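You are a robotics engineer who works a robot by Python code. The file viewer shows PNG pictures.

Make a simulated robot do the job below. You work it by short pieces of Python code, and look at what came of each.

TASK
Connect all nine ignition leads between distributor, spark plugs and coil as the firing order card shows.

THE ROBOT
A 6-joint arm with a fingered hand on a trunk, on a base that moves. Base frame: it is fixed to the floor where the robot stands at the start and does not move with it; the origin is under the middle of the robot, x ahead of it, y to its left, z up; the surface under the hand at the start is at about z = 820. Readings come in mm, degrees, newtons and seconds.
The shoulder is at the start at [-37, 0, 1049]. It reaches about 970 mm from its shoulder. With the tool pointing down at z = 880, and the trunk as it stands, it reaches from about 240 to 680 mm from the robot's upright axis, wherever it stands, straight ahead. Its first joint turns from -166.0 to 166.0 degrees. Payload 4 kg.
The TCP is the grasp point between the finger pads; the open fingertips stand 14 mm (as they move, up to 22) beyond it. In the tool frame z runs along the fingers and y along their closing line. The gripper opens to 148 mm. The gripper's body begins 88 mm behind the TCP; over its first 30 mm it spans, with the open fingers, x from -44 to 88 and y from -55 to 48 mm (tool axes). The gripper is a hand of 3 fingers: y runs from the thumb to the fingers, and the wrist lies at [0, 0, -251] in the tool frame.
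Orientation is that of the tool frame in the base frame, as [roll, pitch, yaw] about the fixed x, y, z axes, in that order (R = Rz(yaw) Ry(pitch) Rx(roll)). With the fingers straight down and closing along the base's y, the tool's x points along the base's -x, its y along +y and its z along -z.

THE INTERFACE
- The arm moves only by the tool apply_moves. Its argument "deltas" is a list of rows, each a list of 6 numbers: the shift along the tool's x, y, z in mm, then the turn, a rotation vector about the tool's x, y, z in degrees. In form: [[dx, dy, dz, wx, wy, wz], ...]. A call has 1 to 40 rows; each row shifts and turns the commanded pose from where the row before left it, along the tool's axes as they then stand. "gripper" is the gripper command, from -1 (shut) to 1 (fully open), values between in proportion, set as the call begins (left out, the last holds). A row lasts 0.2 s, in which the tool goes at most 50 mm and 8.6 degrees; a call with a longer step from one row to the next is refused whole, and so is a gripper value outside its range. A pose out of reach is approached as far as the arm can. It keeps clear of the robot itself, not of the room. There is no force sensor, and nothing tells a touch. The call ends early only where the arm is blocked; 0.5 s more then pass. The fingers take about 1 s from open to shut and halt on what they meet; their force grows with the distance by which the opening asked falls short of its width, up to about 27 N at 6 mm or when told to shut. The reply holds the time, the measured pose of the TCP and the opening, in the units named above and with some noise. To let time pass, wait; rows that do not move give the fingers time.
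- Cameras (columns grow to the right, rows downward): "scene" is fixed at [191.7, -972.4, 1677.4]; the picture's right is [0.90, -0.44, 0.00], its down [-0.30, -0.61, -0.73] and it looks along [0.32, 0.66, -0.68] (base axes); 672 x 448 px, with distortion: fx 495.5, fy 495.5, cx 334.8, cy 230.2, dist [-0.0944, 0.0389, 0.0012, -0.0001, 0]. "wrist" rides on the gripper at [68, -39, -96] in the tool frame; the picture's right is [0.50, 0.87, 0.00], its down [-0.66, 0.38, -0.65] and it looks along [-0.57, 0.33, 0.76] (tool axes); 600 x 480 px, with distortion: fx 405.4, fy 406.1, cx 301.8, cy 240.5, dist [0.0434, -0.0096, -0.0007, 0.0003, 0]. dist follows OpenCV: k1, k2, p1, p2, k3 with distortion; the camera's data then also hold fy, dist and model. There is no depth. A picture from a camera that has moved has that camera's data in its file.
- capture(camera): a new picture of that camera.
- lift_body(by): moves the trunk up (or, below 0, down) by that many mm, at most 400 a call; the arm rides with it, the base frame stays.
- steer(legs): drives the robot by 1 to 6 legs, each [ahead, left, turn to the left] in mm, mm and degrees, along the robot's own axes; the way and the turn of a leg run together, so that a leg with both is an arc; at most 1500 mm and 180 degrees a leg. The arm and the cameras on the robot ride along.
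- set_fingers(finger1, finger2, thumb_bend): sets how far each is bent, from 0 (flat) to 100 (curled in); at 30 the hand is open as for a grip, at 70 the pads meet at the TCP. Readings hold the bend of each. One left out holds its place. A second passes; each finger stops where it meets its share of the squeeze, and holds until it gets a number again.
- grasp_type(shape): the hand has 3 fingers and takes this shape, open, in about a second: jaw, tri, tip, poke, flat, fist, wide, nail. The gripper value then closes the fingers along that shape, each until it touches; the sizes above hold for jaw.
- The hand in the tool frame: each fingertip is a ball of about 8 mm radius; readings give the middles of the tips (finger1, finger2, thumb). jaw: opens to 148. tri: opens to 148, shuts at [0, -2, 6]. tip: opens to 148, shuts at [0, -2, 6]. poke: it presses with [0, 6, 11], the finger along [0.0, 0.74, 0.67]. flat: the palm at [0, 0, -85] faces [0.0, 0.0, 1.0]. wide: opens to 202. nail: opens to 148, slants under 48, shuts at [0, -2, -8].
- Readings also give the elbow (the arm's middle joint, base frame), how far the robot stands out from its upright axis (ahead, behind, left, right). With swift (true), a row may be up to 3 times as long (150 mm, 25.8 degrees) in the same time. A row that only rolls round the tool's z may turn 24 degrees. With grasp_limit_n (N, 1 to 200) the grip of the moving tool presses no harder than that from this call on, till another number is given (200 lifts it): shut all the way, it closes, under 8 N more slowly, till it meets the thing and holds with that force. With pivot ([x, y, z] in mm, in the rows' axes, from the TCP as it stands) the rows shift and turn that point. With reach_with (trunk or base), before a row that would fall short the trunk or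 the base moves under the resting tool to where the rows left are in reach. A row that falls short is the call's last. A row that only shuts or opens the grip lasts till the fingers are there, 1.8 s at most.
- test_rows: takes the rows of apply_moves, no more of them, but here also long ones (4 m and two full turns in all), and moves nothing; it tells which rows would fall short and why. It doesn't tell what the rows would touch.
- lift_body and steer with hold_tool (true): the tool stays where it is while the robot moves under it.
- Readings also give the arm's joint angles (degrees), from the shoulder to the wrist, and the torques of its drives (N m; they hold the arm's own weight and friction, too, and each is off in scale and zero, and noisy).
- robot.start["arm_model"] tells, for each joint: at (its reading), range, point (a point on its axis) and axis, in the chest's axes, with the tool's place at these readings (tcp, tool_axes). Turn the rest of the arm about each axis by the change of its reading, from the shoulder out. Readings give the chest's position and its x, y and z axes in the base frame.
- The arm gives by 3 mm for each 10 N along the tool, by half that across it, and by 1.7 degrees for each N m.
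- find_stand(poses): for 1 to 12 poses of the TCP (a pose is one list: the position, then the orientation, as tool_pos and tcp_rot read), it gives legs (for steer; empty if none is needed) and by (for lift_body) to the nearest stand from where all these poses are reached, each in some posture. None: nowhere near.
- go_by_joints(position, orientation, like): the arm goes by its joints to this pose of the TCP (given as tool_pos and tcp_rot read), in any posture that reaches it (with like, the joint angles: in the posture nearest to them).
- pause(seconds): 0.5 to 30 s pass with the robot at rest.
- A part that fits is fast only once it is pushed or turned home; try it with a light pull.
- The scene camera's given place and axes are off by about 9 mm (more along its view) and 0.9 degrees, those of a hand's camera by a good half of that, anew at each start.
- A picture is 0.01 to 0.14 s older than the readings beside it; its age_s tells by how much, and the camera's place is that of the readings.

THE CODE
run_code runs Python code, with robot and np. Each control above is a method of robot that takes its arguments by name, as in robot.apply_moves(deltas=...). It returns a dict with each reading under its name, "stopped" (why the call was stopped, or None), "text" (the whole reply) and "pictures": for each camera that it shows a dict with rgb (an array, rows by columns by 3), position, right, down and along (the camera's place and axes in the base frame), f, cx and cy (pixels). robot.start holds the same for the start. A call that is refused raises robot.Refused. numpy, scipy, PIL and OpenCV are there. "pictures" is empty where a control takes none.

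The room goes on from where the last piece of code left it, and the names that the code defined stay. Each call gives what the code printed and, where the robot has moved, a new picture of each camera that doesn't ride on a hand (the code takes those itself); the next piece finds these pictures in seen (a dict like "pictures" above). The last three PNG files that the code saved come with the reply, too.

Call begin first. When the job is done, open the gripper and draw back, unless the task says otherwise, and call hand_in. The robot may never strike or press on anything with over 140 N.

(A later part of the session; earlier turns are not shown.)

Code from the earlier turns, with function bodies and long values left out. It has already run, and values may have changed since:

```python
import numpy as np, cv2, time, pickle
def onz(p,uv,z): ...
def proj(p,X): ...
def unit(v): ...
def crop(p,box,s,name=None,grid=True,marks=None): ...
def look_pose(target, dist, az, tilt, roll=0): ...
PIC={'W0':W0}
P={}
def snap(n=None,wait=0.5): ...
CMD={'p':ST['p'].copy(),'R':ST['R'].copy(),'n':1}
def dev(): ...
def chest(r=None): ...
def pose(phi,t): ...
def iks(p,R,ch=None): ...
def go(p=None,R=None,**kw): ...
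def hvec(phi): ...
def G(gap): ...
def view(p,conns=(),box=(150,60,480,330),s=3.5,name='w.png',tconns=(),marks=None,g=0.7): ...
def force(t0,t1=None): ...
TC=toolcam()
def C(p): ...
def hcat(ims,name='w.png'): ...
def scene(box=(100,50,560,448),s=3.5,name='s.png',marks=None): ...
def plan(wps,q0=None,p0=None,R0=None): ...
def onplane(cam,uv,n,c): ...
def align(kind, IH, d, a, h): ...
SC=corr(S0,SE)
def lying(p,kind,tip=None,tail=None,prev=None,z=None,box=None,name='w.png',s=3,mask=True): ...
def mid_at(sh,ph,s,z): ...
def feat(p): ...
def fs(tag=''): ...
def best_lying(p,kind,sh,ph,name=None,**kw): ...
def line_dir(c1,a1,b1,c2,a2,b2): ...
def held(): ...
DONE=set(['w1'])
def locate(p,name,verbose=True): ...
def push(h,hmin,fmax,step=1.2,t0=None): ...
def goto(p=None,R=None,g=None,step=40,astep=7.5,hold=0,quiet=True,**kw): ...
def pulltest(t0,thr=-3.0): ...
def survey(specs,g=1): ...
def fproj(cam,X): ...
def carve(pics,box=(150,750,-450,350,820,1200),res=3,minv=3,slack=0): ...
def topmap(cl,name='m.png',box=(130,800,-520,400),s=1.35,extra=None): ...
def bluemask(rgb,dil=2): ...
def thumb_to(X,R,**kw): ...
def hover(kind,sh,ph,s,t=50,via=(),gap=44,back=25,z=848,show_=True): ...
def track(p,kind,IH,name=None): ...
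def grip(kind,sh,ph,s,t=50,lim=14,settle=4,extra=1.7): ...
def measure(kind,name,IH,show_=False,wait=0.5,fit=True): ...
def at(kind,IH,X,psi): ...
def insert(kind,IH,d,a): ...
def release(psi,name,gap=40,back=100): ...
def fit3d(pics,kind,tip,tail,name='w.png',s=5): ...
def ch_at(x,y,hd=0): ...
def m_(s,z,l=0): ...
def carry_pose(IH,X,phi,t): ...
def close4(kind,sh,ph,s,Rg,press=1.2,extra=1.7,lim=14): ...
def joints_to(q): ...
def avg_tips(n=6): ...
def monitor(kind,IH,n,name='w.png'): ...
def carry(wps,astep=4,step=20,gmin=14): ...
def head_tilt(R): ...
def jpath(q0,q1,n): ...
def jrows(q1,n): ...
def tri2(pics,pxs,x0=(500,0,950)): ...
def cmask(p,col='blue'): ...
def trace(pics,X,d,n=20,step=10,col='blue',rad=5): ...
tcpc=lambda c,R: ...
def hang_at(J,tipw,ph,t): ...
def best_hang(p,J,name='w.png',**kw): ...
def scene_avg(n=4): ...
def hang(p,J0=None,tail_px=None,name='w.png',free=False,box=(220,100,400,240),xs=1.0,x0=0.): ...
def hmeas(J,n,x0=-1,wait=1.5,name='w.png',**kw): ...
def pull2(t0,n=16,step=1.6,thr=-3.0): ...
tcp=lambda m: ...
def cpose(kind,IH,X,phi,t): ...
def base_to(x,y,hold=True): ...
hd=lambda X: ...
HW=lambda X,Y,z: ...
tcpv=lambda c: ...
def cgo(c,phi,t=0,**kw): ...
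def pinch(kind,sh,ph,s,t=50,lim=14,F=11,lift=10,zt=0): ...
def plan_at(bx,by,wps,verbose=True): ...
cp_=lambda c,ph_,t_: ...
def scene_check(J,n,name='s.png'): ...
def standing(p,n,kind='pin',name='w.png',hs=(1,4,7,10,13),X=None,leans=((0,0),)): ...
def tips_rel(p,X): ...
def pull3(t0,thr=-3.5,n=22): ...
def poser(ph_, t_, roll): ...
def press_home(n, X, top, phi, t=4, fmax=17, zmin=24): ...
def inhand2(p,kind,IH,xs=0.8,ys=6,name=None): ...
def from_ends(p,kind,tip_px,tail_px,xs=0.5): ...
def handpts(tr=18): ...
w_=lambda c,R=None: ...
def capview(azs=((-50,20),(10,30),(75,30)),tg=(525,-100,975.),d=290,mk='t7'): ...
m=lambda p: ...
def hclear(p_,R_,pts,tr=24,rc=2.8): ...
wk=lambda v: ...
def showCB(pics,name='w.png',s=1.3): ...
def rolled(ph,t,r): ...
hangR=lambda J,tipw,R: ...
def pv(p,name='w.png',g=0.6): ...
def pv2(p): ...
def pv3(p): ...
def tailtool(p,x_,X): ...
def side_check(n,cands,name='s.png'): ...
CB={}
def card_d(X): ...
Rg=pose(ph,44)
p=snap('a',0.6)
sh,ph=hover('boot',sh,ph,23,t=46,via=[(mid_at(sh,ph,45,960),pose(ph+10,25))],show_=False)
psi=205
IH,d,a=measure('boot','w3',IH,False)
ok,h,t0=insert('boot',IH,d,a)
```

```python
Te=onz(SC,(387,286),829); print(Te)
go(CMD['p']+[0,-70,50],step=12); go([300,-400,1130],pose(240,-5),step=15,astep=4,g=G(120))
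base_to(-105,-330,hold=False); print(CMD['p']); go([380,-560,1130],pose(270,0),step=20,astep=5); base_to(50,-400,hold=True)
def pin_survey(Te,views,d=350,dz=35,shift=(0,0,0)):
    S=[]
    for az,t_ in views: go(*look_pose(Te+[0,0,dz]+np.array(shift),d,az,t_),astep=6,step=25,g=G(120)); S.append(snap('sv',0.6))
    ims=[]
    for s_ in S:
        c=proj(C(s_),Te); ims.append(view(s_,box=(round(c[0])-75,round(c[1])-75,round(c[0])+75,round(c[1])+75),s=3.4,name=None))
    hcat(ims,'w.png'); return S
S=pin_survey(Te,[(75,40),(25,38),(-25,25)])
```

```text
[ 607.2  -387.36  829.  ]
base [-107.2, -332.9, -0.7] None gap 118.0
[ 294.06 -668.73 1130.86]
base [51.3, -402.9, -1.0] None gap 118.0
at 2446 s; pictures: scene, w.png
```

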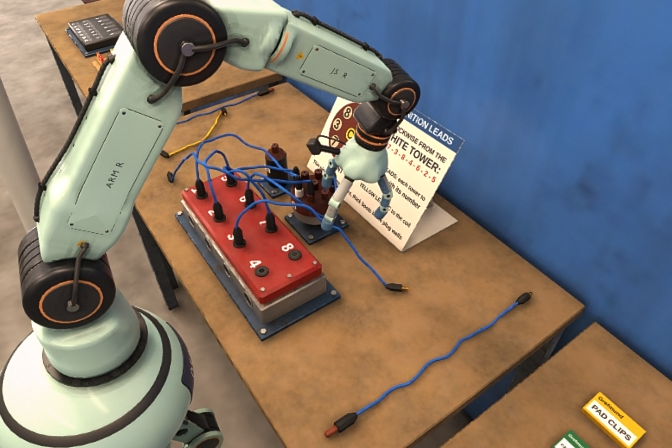

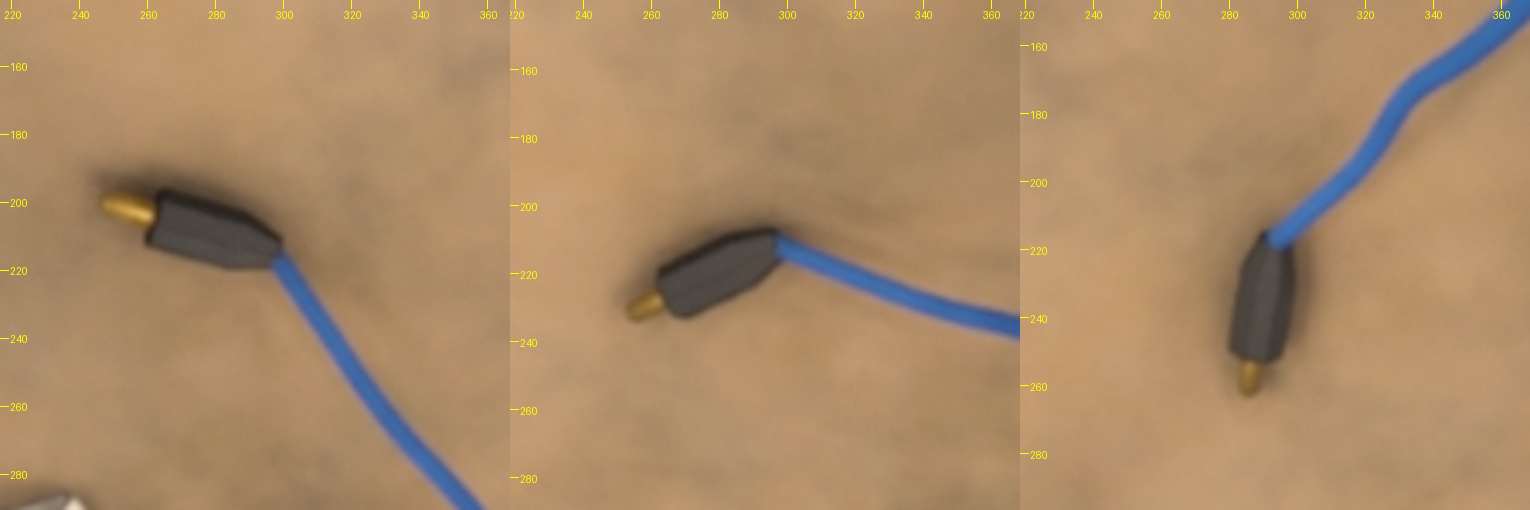

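```python
def cage_plan(S,px,d0,s=21,theta=38,dph=0):
    T,e=tri2(S,px); cb=trace(S,T,d0,n=14); u=unit(cb[1]-cb[4]); hd_=np.degrees(np.arctan2(u[1],u[0])); el=np.degrees(np.arcsin(-u[2]))
    c=cb[2]+(cb[3]-cb[2])*(s-20)/10; t_=90-el-theta
    print('tail',T,e,'u',u,'heading %.0f elev %.0f t %.0f'%(hd_,el,t_),'c',c); print([tuple(int(round(v)) for v in x) for x in cb[::2]])
    return T,cb,u,c,hd_+dph,t_
T3,cb3,u3,c3,hd3,t3_=cage_plan(S,[(298,216),(297.5,211.5),(293.5,217)],[-0.5,0.6,0.6])
hcat([view(s_,box=(230,120,430,320),s=2.5,name=None,marks=[tuple(proj(C(s_),x)) for x in cb3]) for s_ in S],'w.png')
```

```text
tail [ 602.2  -385.69  829.06] 0.1 u [ 0.38 -0.65 -0.65] heading -60 elev 41 t 11 c [ 593.79 -372.58  843.47]
[(602, -386, 829), (594, -373, 843), (587, -361, 856), (577, -348, 869), (566, -338, 883), (558, -326, 897), (552, -316, 913), (544, -306, 929)]
at 2446 s; pictures: w.png
```

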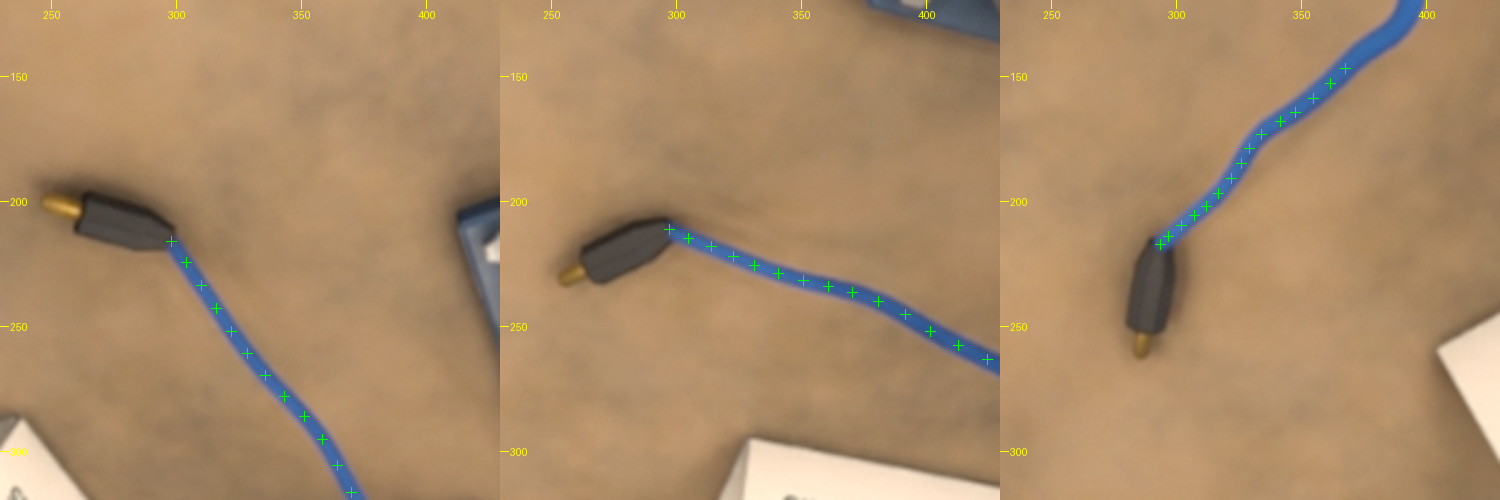

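```python
def cage_hover(u,c,hd_,t_,cb):
    global Rg
    Rg=pose(hd_,t_); wp=[(tcpc(c-u*30+[0,0,120],Rg),Rg),(tcpc(c-u*30+[0,0,30],Rg),Rg),(tcpc(c-u*20,Rg),Rg),(tcpc(c,Rg),Rg)]
    ok,q=plan(wp); print(Rg.T@u,[round(min(card_d(a+b@x)-r for x,r in handpts(23))) for a,b in wp],[round(hclear(*w,cb,23)) for w in wp])
    if not ok: raise RuntimeError('plan')
    go(*wp[0],g=G(30),astep=6,step=20,grasp_limit_n=200); go(*wp[1],step=12); go(*wp[2],step=6); pA=snap('a',0.6)
    view(pA,box=(130,30,480,380),s=2.2,name='w.png',marks=[tuple(proj(C(pA),x)) for x in cb[:8]]); return pA
c3=cb3[2]+u3*1.0
pA=cage_hover(u3,c3,-57,10,cb3)
```

```text
path: margin 44 jump 4 min|q5| 43 end [ -10.   31.    0.   99.  -15.   43. -103.]
path: margin 47 jump 4 min|q5| 33 end [-10.  40.   0. 100. -19.  33. -98.]
path: margin 48 jump 2 min|q5| 30 end [ -9.  45.   0.  99. -20.  30. -97.]
path: margin 49 jump 1 min|q5| 29 end [ -8.  47.   0.  97. -20.  29. -99.]
[ 0.04 -0.63  0.77] [151, 106, 86, 76] [60, 7, 6, 5]
at 2455 s; pictures: scene, w.png
```

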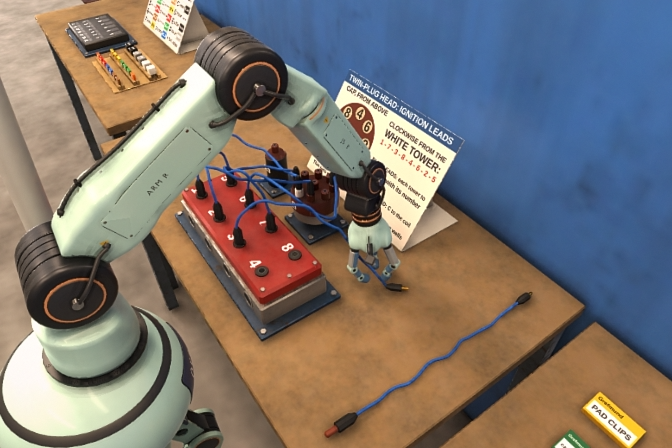

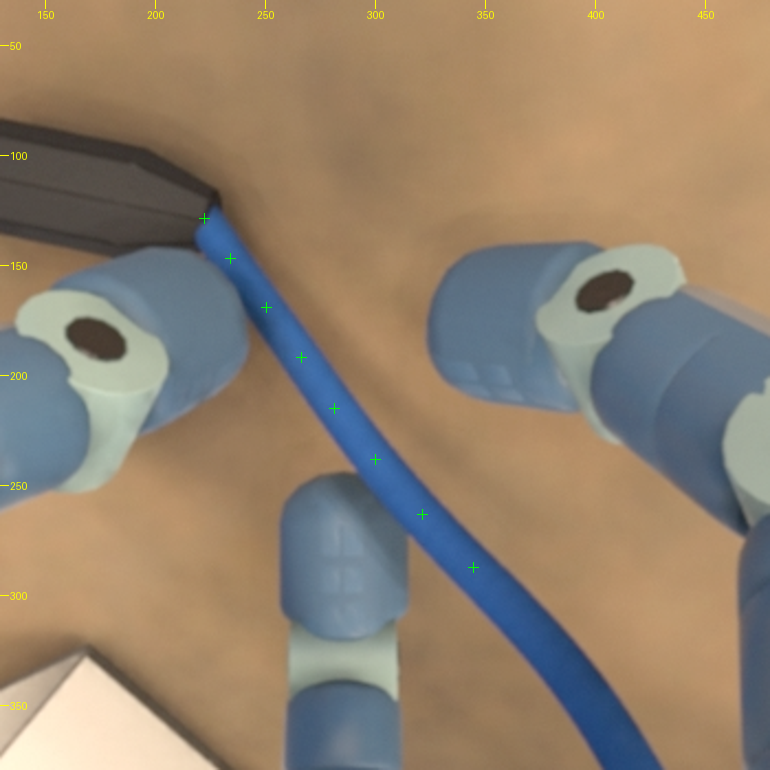

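```python
def cage_close(u,c,off=(0,0,0)):
    off=Rg@np.array(off,float)
    goto(tcpc(c-u*10+off,Rg),g=G(22),step=4); goto(tcpc(c+off,Rg),step=4,hold=1); pA=snap('a',0.5)
    goto(g=-1,hold=5,grasp_limit_n=10); fs(); pB=snap('b',0.5)
    goto(g=-1,hold=2,grasp_limit_n=18); b=-u*np.array([1,1,0]); goto(CMD['p']+b*8+[0,0,30],step=4); goto(CMD['p']+b*8+[0,0,25],step=5); pC=snap('b',1.0); fs()
    hcat([view(x,box=(160,60,420,340),s=2,name=None) for x in (pA,pB,pC)],'w.png')
def carry2(wp,box=(170,50,450,290),s=1.85):
    ok,q=plan(wp)
    if not ok: raise RuntimeError('plan')
    ims=[]
    for w in wp:
        go(*w,step=8,astep=2); ims.append(crop(robot.capture(camera='scene')['pictures']['scene'],box,s,None))
    hcat(ims[-3:],'s.png')
cage_close(u3,c3,(0,-0.5,0))
carry2([cp_([585,-340,990],-55,16),cp_([585,-265,1085],-52,22),cp_([580,-160,1115],-52,22),cp_([565,-70,1100],-52,20)])
pC=snap('b',1.0); fs(); view(pC,box=(100,0,600,480),s=1.7,name='w2.png')
```

```text
0.2 [68.0, 68.0, 70.0] [[9.5, 4.9, 8.3], [-7.4, 4.9, 7.7], [0.1, -7.3, 7.4]]
 0.2 [70.0, 69.0, 70.0] [[7.3, 2.5, 7.1], [-8.7, 3.7, 7.3], [0.1, -7.3, 7.4]]
path: margin 47 jump 4 min|q5| 36 end [-14.  30.   0. 100. -24.  42. -94.]
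path: margin 48 jump 4 min|q5| 45 end [-25.  25.   0.  93. -28.  56. -88.]
path: margin 47 jump 4 min|q5| 59 end [-35.  30.   0.  79. -27.  68. -83.]
path: margin 42 jump 4 min|q5| 69 end [-42.  38.   0.  68. -24.  73. -79.]
 0.2 [70.0, 69.0, 70.0] [[7.3, 2.5, 7.1], [-8.7, 3.7, 7.3], [0.1, -7.3, 7.4]]
at 2479 s; pictures: scene, w.png, s.png, w2.png
```

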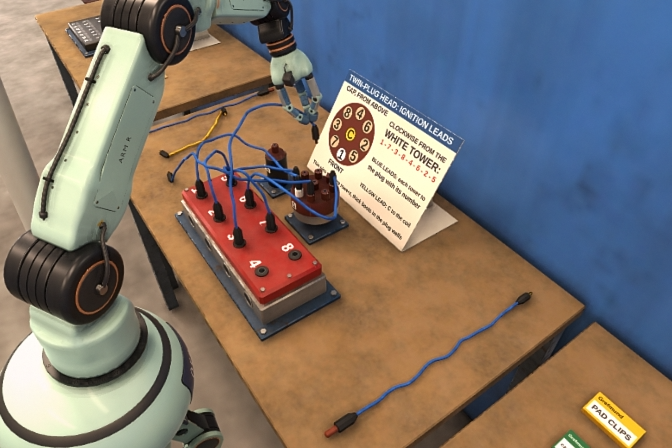

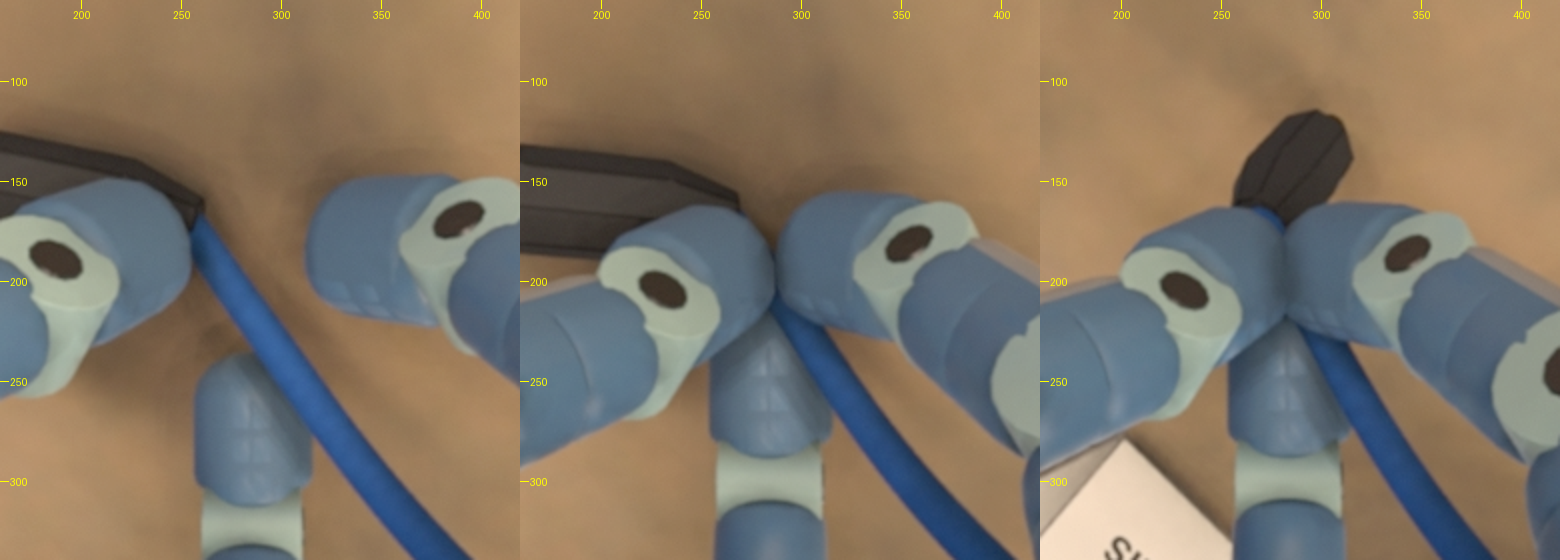

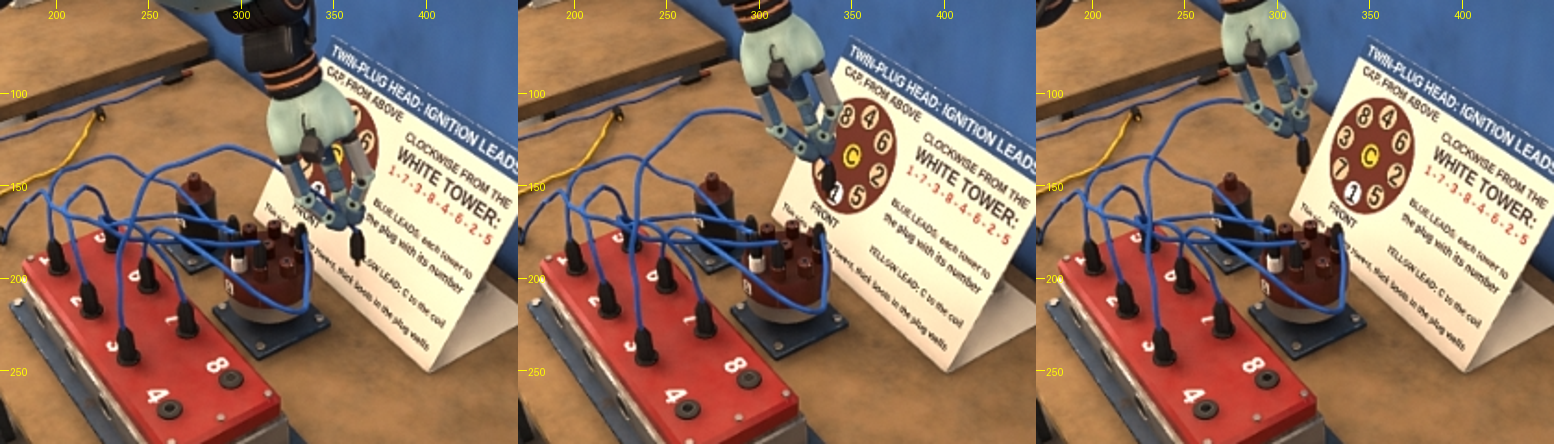

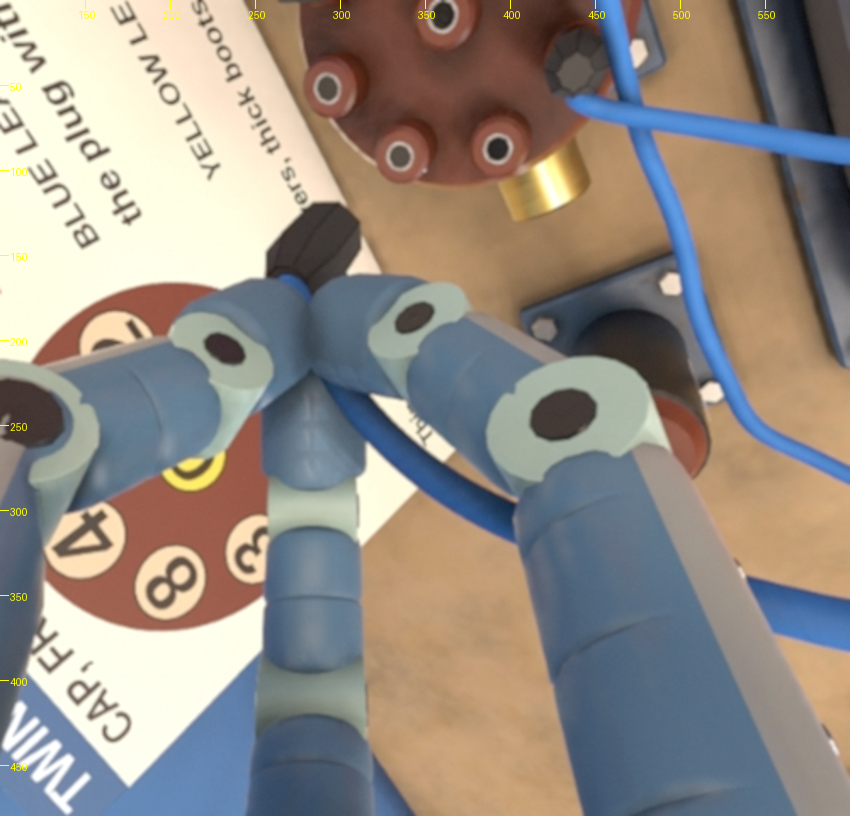

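```python
J=onplane(TC,(270,167),[1,0,0],-0.5); print(J)
R3=rolled(-32,18,6)
go(*hangR(J,P['t3']+[5,5,50],R3),step=6,astep=2); go(*hangR(J,P['t3']+[0,0,14],R3),step=5)
J,d=hmeas(J,'t3',x0=-0.5); scene_check(J,'t3'); view(PIC['hang'],box=(150,20,550,380),s=2.2,name='w2.png',marks=[tuple(proj(C(PIC['hang']),P[k])) for k in ('t3','tC','t4','t8')])
```

```text
[-0.5  -5.85 28.04]
hang J [-0.53 -7.69 25.69] ang [-0.01  0.  ] res 0.14 n 76 score 58 tip world [541.67 -76.02 972.69]
rings [('t8', np.float64(4.3))] off [-0.33  0.8  -0.05] rms 0.10
tip-socket [-0.97 -0.3  15.61]
at 2489 s; pictures: scene, w.png, s.png, w2.png
```

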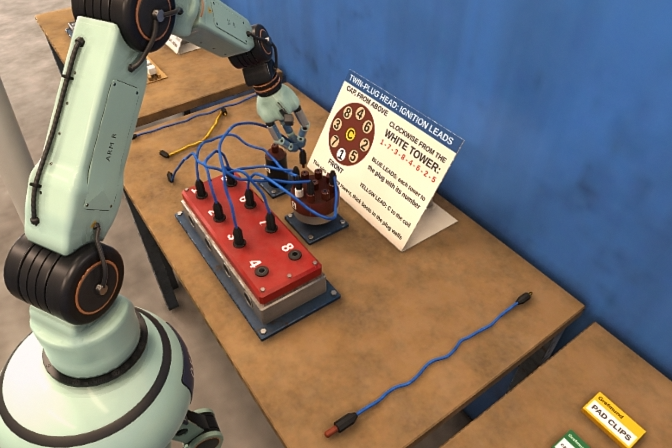

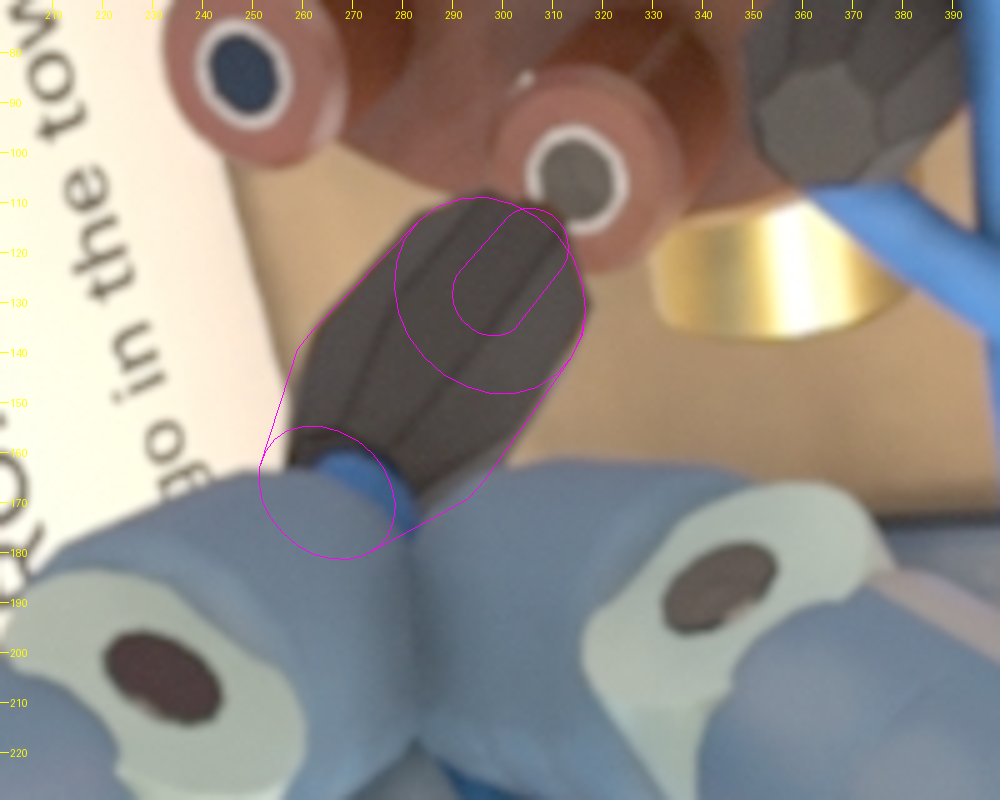

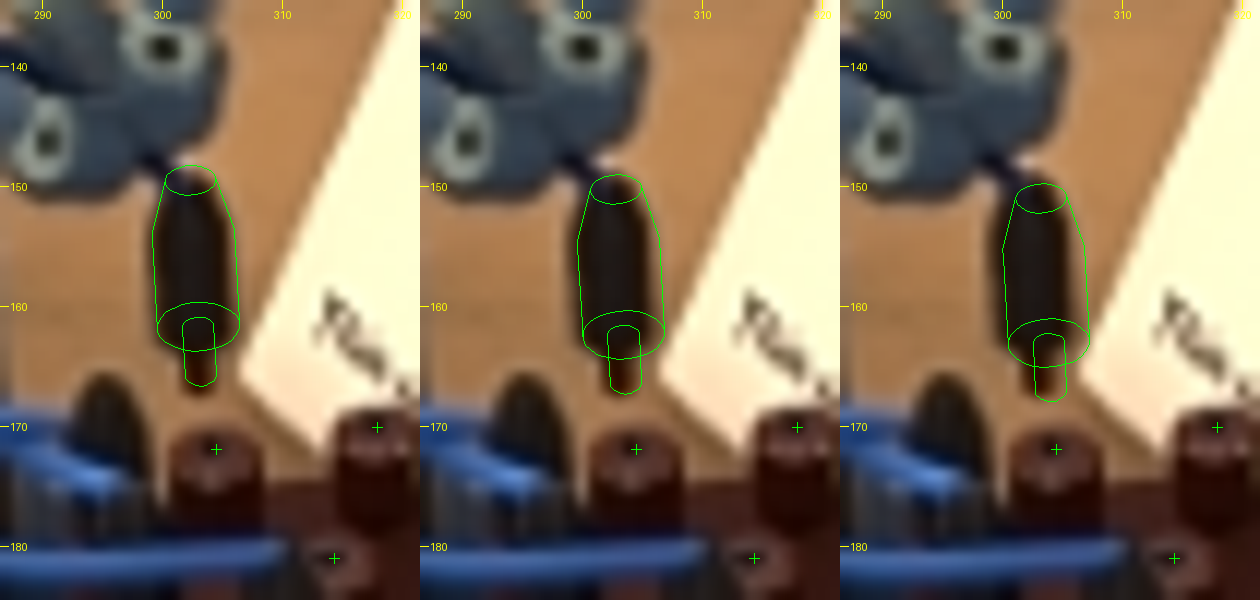

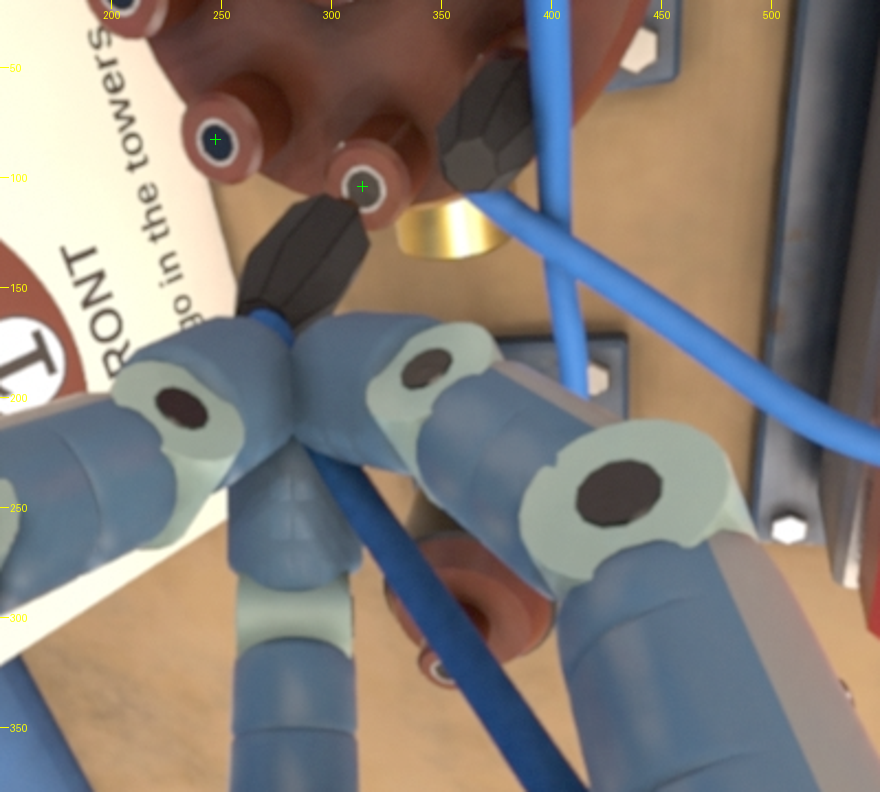

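```python
goto(CMD['p']+d+[0,0,6],step=3); J,d=hmeas(J,'t3',x0=-0.5,name=None)
goto(CMD['p']+d+[0,0,4],step=2); snap('a',1)
h,t0=push(4,-12,3.5,step=1.2); p=snap('a',0.5); x_,X3=standing(p,'t3',hs=(5,8,11,13))
```

```text
hang J [-0.52 -6.44 28.23] ang [-0.01  0.  ] res 0.12 n 87 score 72 tip world [542.43 -76.97 961.18]
rings [('t8', np.float64(4.31))] off [-0.07 -0.15 -0.01] rms 0.02
tip-socket [-0.46 -0.3   4.06]
1.4:(0,0,-0.6) 0.2:(0,0,-0.4) -1.0:(-0,0,-0.0) -2.2:(-0,0,-0.5) -3.4:(0,-0,-0.1) -4.6:(0,0,-0.9) -5.8:(-0,0,0.7) -7.0:(-0,0,0.7) -8.2:(-0,-0,1.7) -9.4:(-0,0,2.5) -10.6:(1,-0,1.9) -11.8:(0,-0,2.8) -13.0:(1,-0,2.4)
standing: shoulder 8.2 above, lean (x,y) 2.0 -2.3 deg score 55 | others [(55, 8.3, 2.0, -2.0), (55, 7.5, 2.0, -2.0), (54, 8.8, 2.0, -2.0)]
at 2500 s; pictures: scene, w.png
```

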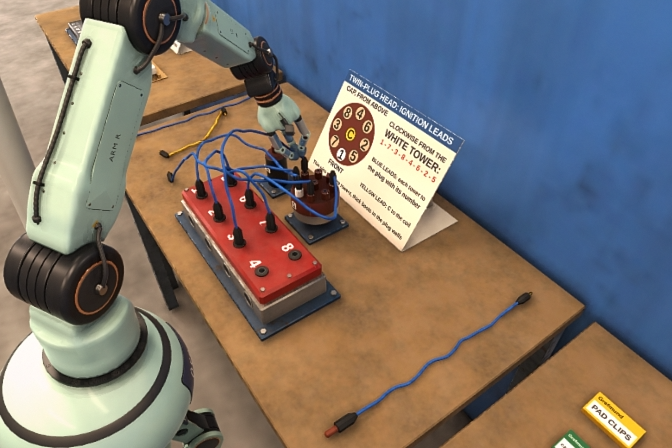

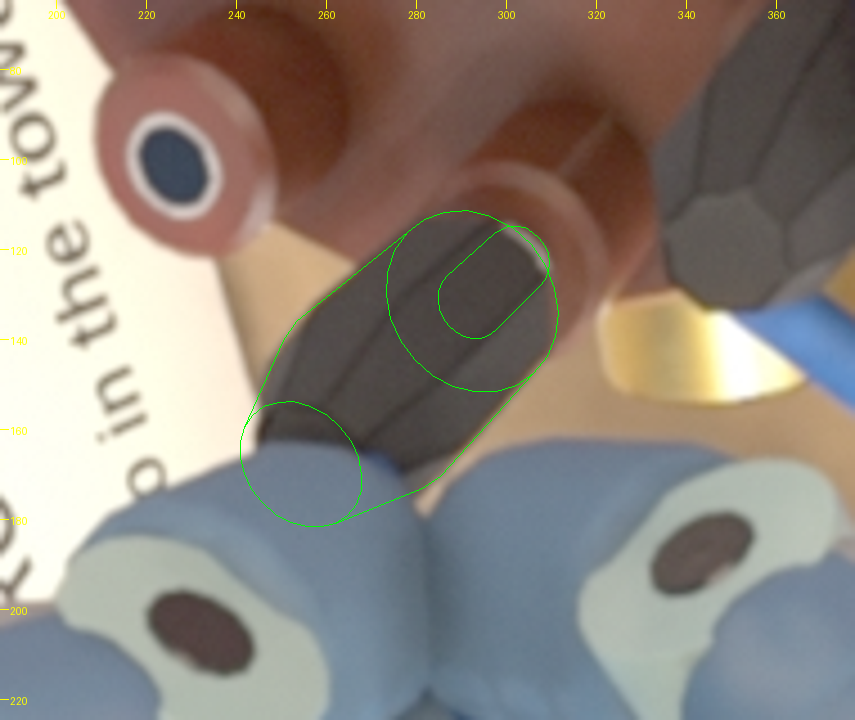

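```python
def settle_release(n,x_,t0,fmax=5,nmax=4):
    for k in range(nmax):
        goto(CMD['p']+np.r_[-np.clip(np.radians(x_[1:3])*44*0.7,-2.5,2.5),-1.6],step=2); F=force(t0); p=snap('a',0.5); print(F.round(1),end=' ')
        x_,X=standing(p,n,hs=(5,8,11),name=None)
        if F[2]>fmax: break
    goto(CMD['p']+[0,0,3],step=2); goto(g=G(24),hold=4,grasp_limit_n=200); goto(CMD['p']+[0,0,20],step=4); pC=snap('a',0.8)
    return standing(pC,n,hs=(3,6,9,12))
x_,X3=settle_release('t3',x_,t0); scene((170,80,400,250),4.6,'s.png')
```

```text
[ 0.3 -0.2  3.7] standing: shoulder 8.8 above, lean (x,y) 2.1 -0.2 deg score 80 | others [(68, 9.2, 2.0, -1.0), (64, 9.0, 2.0, -1.0)]
[ 0.8 -0.1  3.3] standing: shoulder 8.4 above, lean (x,y) 1.0 -0.3 deg score 79 | others [(62, 8.2, 1.0, -1.0), (61, 8.1, 0.0, -1.0)]
[ 0.  -0.7  4.7] standing: shoulder 8.2 above, lean (x,y) 0.8 -0.7 deg score 67 | others [(66, 8.0, 1.0, -1.0), (60, 8.3, 1.0, -1.0)]
[-0.   0.1  4.5] standing: shoulder 7.8 above, lean (x,y) 0.1 0.0 deg score 70 | others [(61, 8.1, -1.0, -1.0), (61, 8.2, -1.0, -1.0)]
standing: shoulder 8.2 above, lean (x,y) -3.7 -1.8 deg score 77 | others [(74, 7.2, -2.0, 1.0), (73, 7.1, -1.0, 1.0), (72, 7.0, -1.0, 1.0)]
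at 2509 s; pictures: scene, w.png, s.png
```

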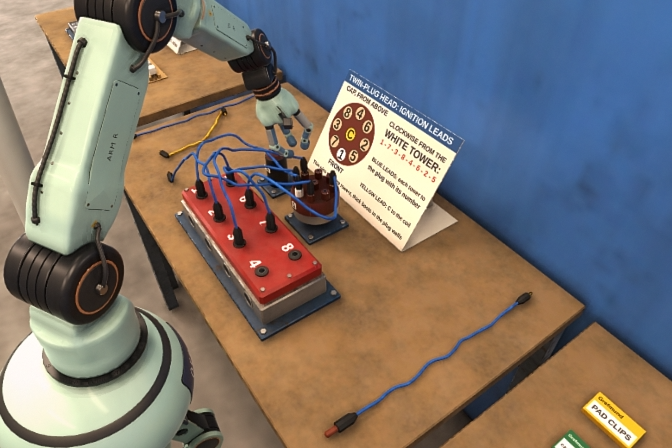

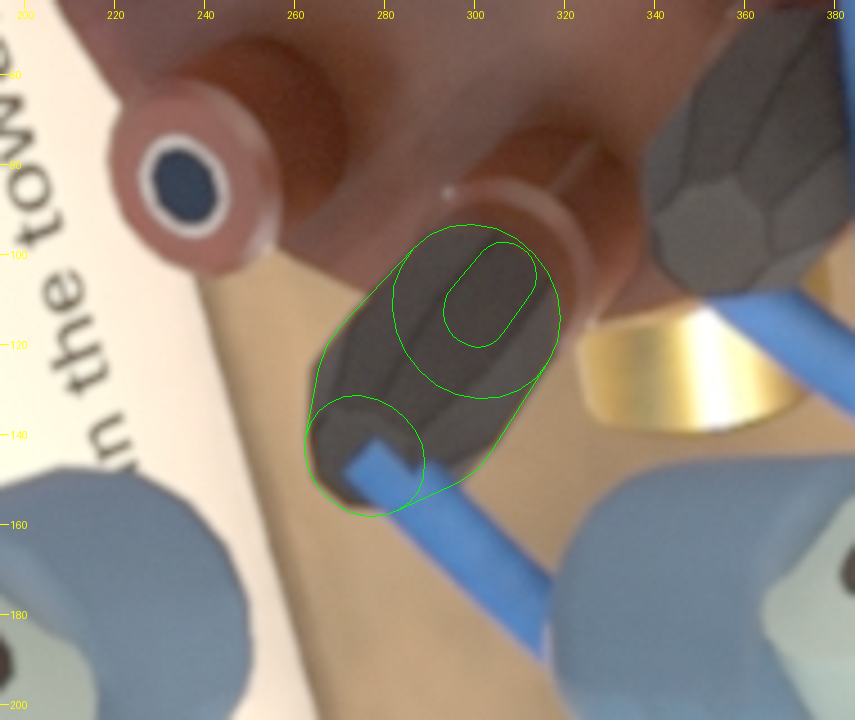

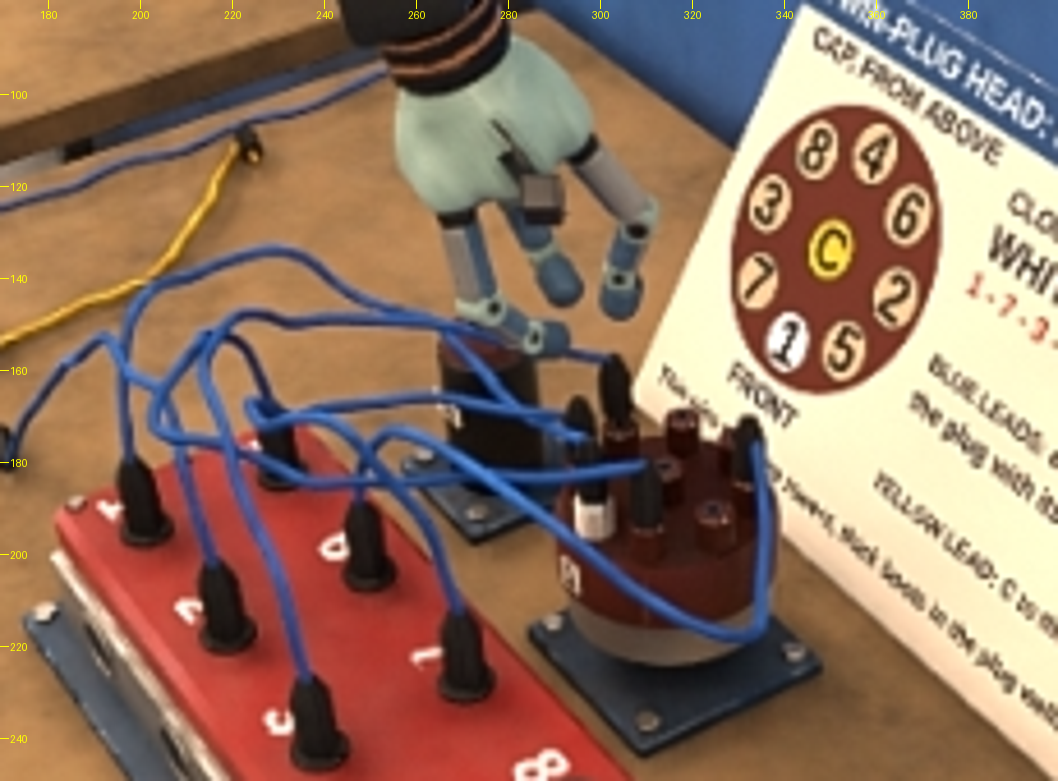

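```python
def press_pin(n,X,x_,phi,fmax=18):
    top=np.r_[np.clip(np.radians(x_[1:3])*42,-2.5,2.5),x_[0]+34.5]
    R=pose(phi,3); go(X+np.r_[top[:2],80]-R@np.array([0,0,6.]),R,g=-1,step=6,astep=3,grasp_limit_n=27)
    h,t0=press_home(n,X,top,phi,t=3,fmax=fmax); print('tips end',round(h+dev()[0][2],1))
    goto(CMD['p']+[0,0,30],step=6); goto(g=G(50),hold=2,grasp_limit_n=200); goto(CMD['p']+[0,0,15],step=6); p=snap('a',0.6)
    return standing(p,n,hs=(0,3,6))
press_pin('t3',X3,x_,-32); DONE.add('t3'); scene((170,80,400,250),4.6,'s.png')
```

```text
54.1:(-0,-0,-0.1) 52.9:(-0,-0,0.6) 51.7:(-0,0,0.1) 50.5:(0,0,1.1) 49.3:(0,0,1.9) 48.1:(0,0,3.7) 46.9:(-0,0,3.2) 45.7:(-0,0,7.0)
44.1:(-0,0,6.5) 42.9:(-0,0,7.9) 41.7:(-0,0,9.7) 40.5:(-0,-0,10.9) 39.3:(-0,-0,11.9) 38.1:(-0,1,11.2) 36.9:(-0,0,9.7) 35.7:(0,0,9.4) 34.5:(1,2,11.9) 33.3:(0,0,17.5) 32.1:(0,-0,19.3)
tips end 41.8
standing: shoulder 1.7 above, lean (x,y) -0.7 -2.9 deg score 89 | others [(89, 1.7, -1.0, -3.0), (89, 1.7, -1.0, -3.0)]
at 2527 s; pictures: scene, w.png, s.png
```

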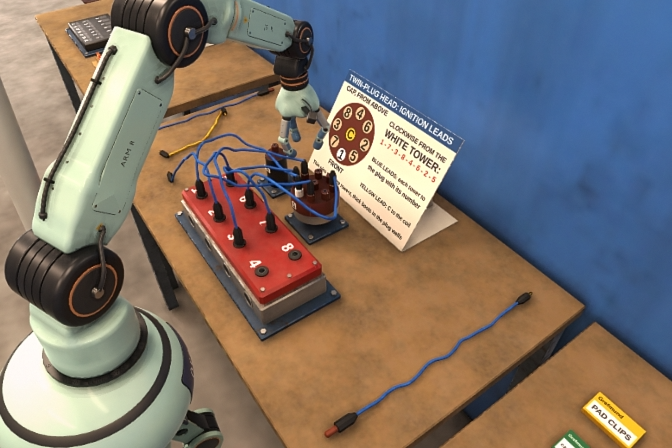

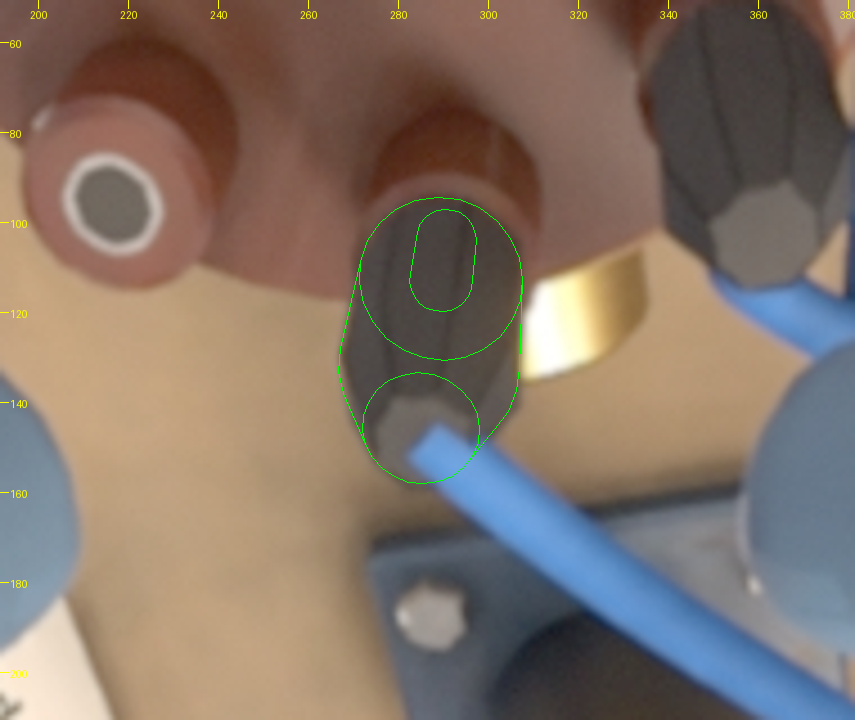

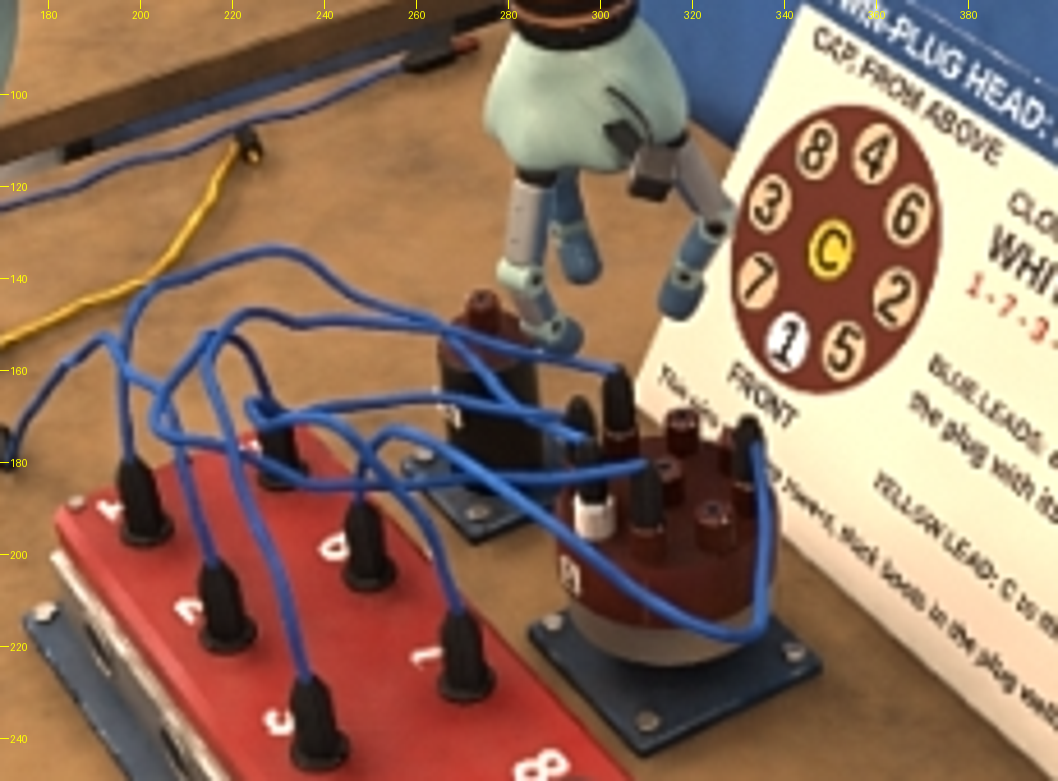

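```python
go(CMD['p']+[0,0,190],step=20); go([470,-150,1260],pose(270,0),step=25,astep=7)
base_to(-60,-130,hold=False); print(CMD['p']); base_to(-105,-60,hold=True)
tg=np.array([350,-90,1040.]); S6=[]
for az,t_ in [(-60,22),(10,10),(80,22)]:
    w=look_pose(tg,380,az,t_); print(w[0]); go(*w,astep=7,step=25,g=1); S6.append(snap('sv',0.6))
CB={}
for k in '1235': CB[k]=trace(S6,P['w'+k]+[0,0,46],[0,0,1],n=45,rad=4)
for k in CB: print(k,[tuple(int(v) for v in x) for x in CB[k][::3]])
showCB(S6[:2]); showCB(S6[2:],'w2.png')
```

```text
base [-59.4, -128.5, -0.7] None gap 49.9
[ 353.67  126.96 1259.45]
base [-103.7, -59.6, -0.6] None gap 49.9
[ 300.29   -4.22 1276.16]
[ 302.88  -98.47 1291.62]
path: margin -2 jump 5 min|q5| 95 end [  1.  21.   0.  67.  -7. 117. -73.]
Traceback (most recent call last):
  File "code322", line 5, in <module>
    w=look_pose(tg,380,az,t_); print(w[0]); go(*w,astep=7,step=25,g=1); S6.append(snap('sv',0.6))
                                            ~~^^^^^^^^^^^^^^^^^^^^^^^^
  File "code15", line 14, in go
    if not ok: raise RuntimeError('path not ok')
               ^^^^^^^^^^^^^^^^^^^^^^^^^^^^^^^^^
RuntimeError: path not ok
at 2542 s; pictures: scene
```

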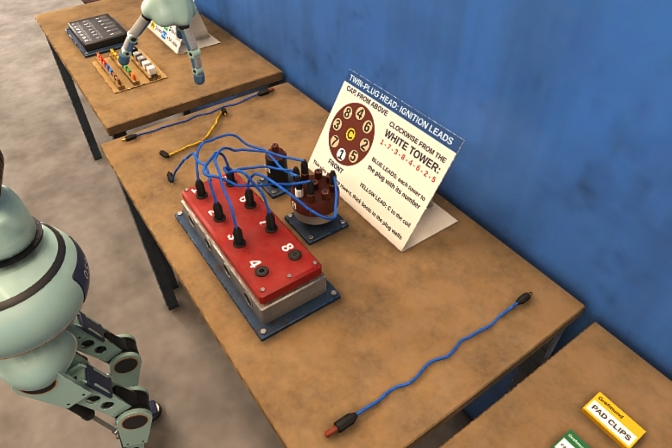

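```python
for az,t_ in [(10,24),(80,24)]:
    w=look_pose(tg,380,az,t_); print(w[0]); go(*w,astep=7,step=25,g=1); S6.append(snap('sv',0.6))
CB={}
for k in '1235': CB[k]=trace(S6,P['w'+k]+[0,0,46],[0,0,1],n=45,rad=4)
for k in CB: print(k,[tuple(int(v) for v in x) for x in CB[k][::3]])
showCB(S6[:2]); showCB(S6[2:],'w2.png')
```

```text
[ 244.33 -108.8  1272.56]
[ 331.52 -195.73 1272.56]
1 [(300, -9, 973), (305, 2, 1002), (308, 14, 1030), (304, 9, 1060), (297, 2, 1089), (301, 2, 1120), (300, -3, 1150), (302, -10, 1179), (299, -22, 1207), (292, -43, 1228)]
2 [(316, -107, 973), (314, -95, 1001), (315, -75, 1025), (316, -46, 1037), (308, -16, 1028), (308, 13, 1023), (307, 41, 1010), (296, 63, 991), (292, 84, 970), (289, 111, 955), (289, 128, 928), (287, 145, 904), (285, 161, 879), (284, 177, 853), (283, 193, 828), (284, 209, 802)]
3 [(332, -205, 973), (332, -196, 1002), (330, -179, 1027), (328, -156, 1047), (331, -132, 1066), (332, -102, 1074), (338, -72, 1063), (344, -45, 1050), (354, -19, 1037), (369, -6, 1014), (375, 0, 984), (382, 5, 956)]
5 [(378, 3, 973), (371, -8, 1001), (356, -28, 1020), (347, -48, 1040), (338, -65, 1064), (330, -84, 1086), (319, -104, 1106), (315, -124, 1130), (313, -139, 1156), (311, -153, 1183)]
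at 2548 s; pictures: scene, w.png, w2.png
```

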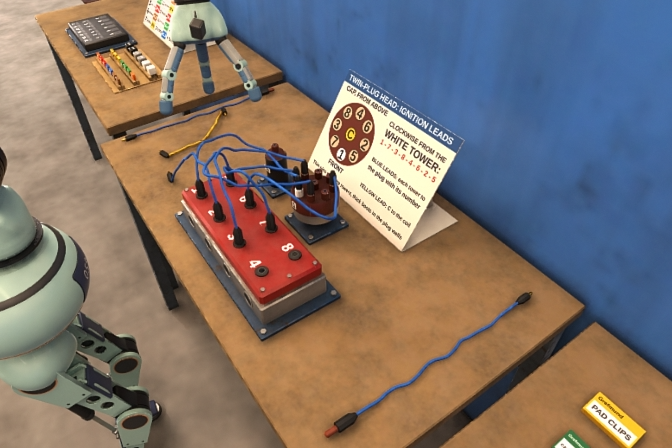

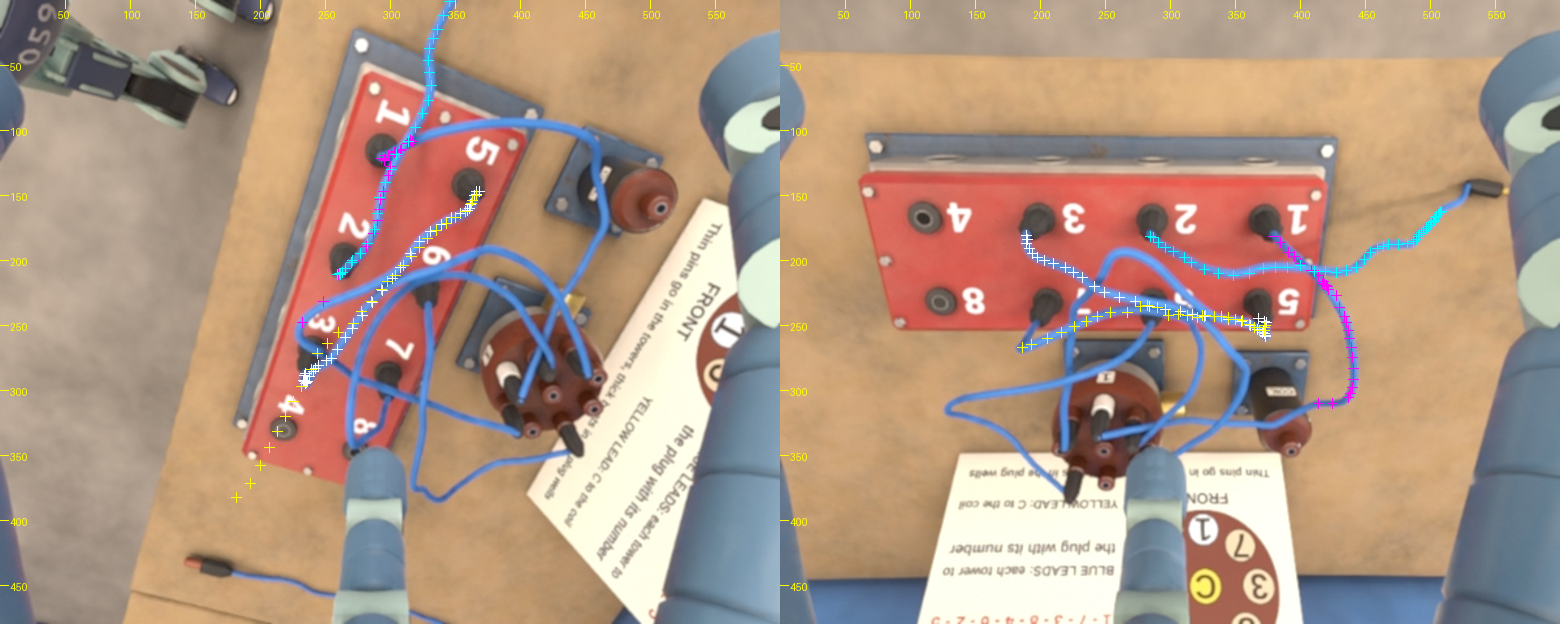

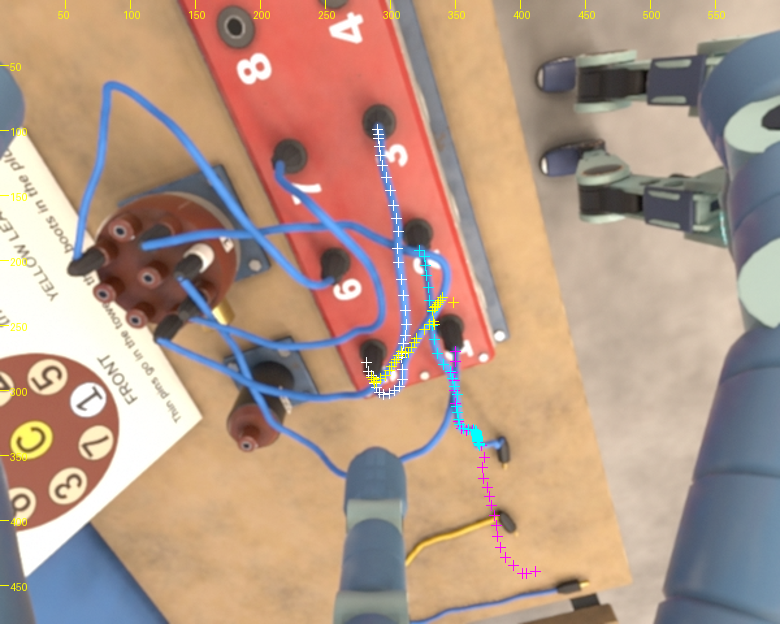

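```python
Te=onz(SC,(171,181),830); print(Te)
go([300,60,1230],pose(290,0),step=25,astep=7)
for az,t_ in [(10,30),(-45,35),(-110,35),(-160,30)]:
    w=look_pose(Te+[0,0,35],330,az,t_); q,e=iks(*w,chest()); print(az,w[0],e,q.round())
```

```text
[249.15 209.96 830.  ]
10 [ 144.74  191.38 1041.77] 0.0009759399646734293 [-42.  12.   0. 122.   3.  52. -31.]
-45 [ 163.44  295.44 1031.85] 0.12976274520892803 [-50.  19.   0. 113.   3.  45.  32.]
-110 [ 290.4   323.77 1031.85] 0.0013944250456370216 [-44.  29.   0.  94.  -1.  48.  93.]
-160 [ 348.75  246.38 1041.77] 0.01304206018267303 [-36.  25.   0. 100.  -8.  41. 141.]
at 2551 s; pictures: scene
```

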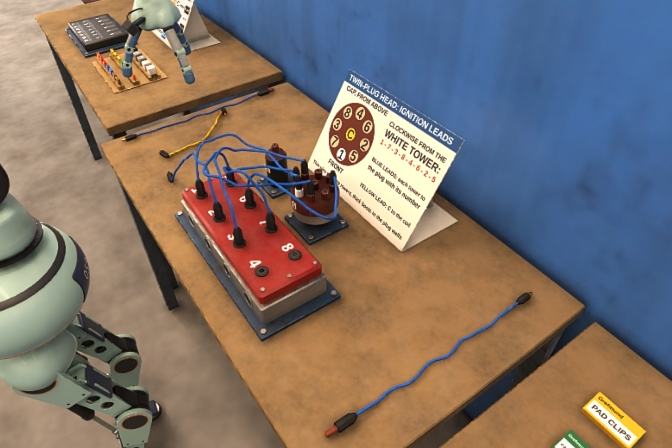

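```python
go([200,220,1160],pose(265,0),step=25,astep=7)
S=pin_survey(Te,[(0,32),(-70,35),(-150,30)],d=335)
```

```text
at 2562 s; pictures: scene, w.png
```

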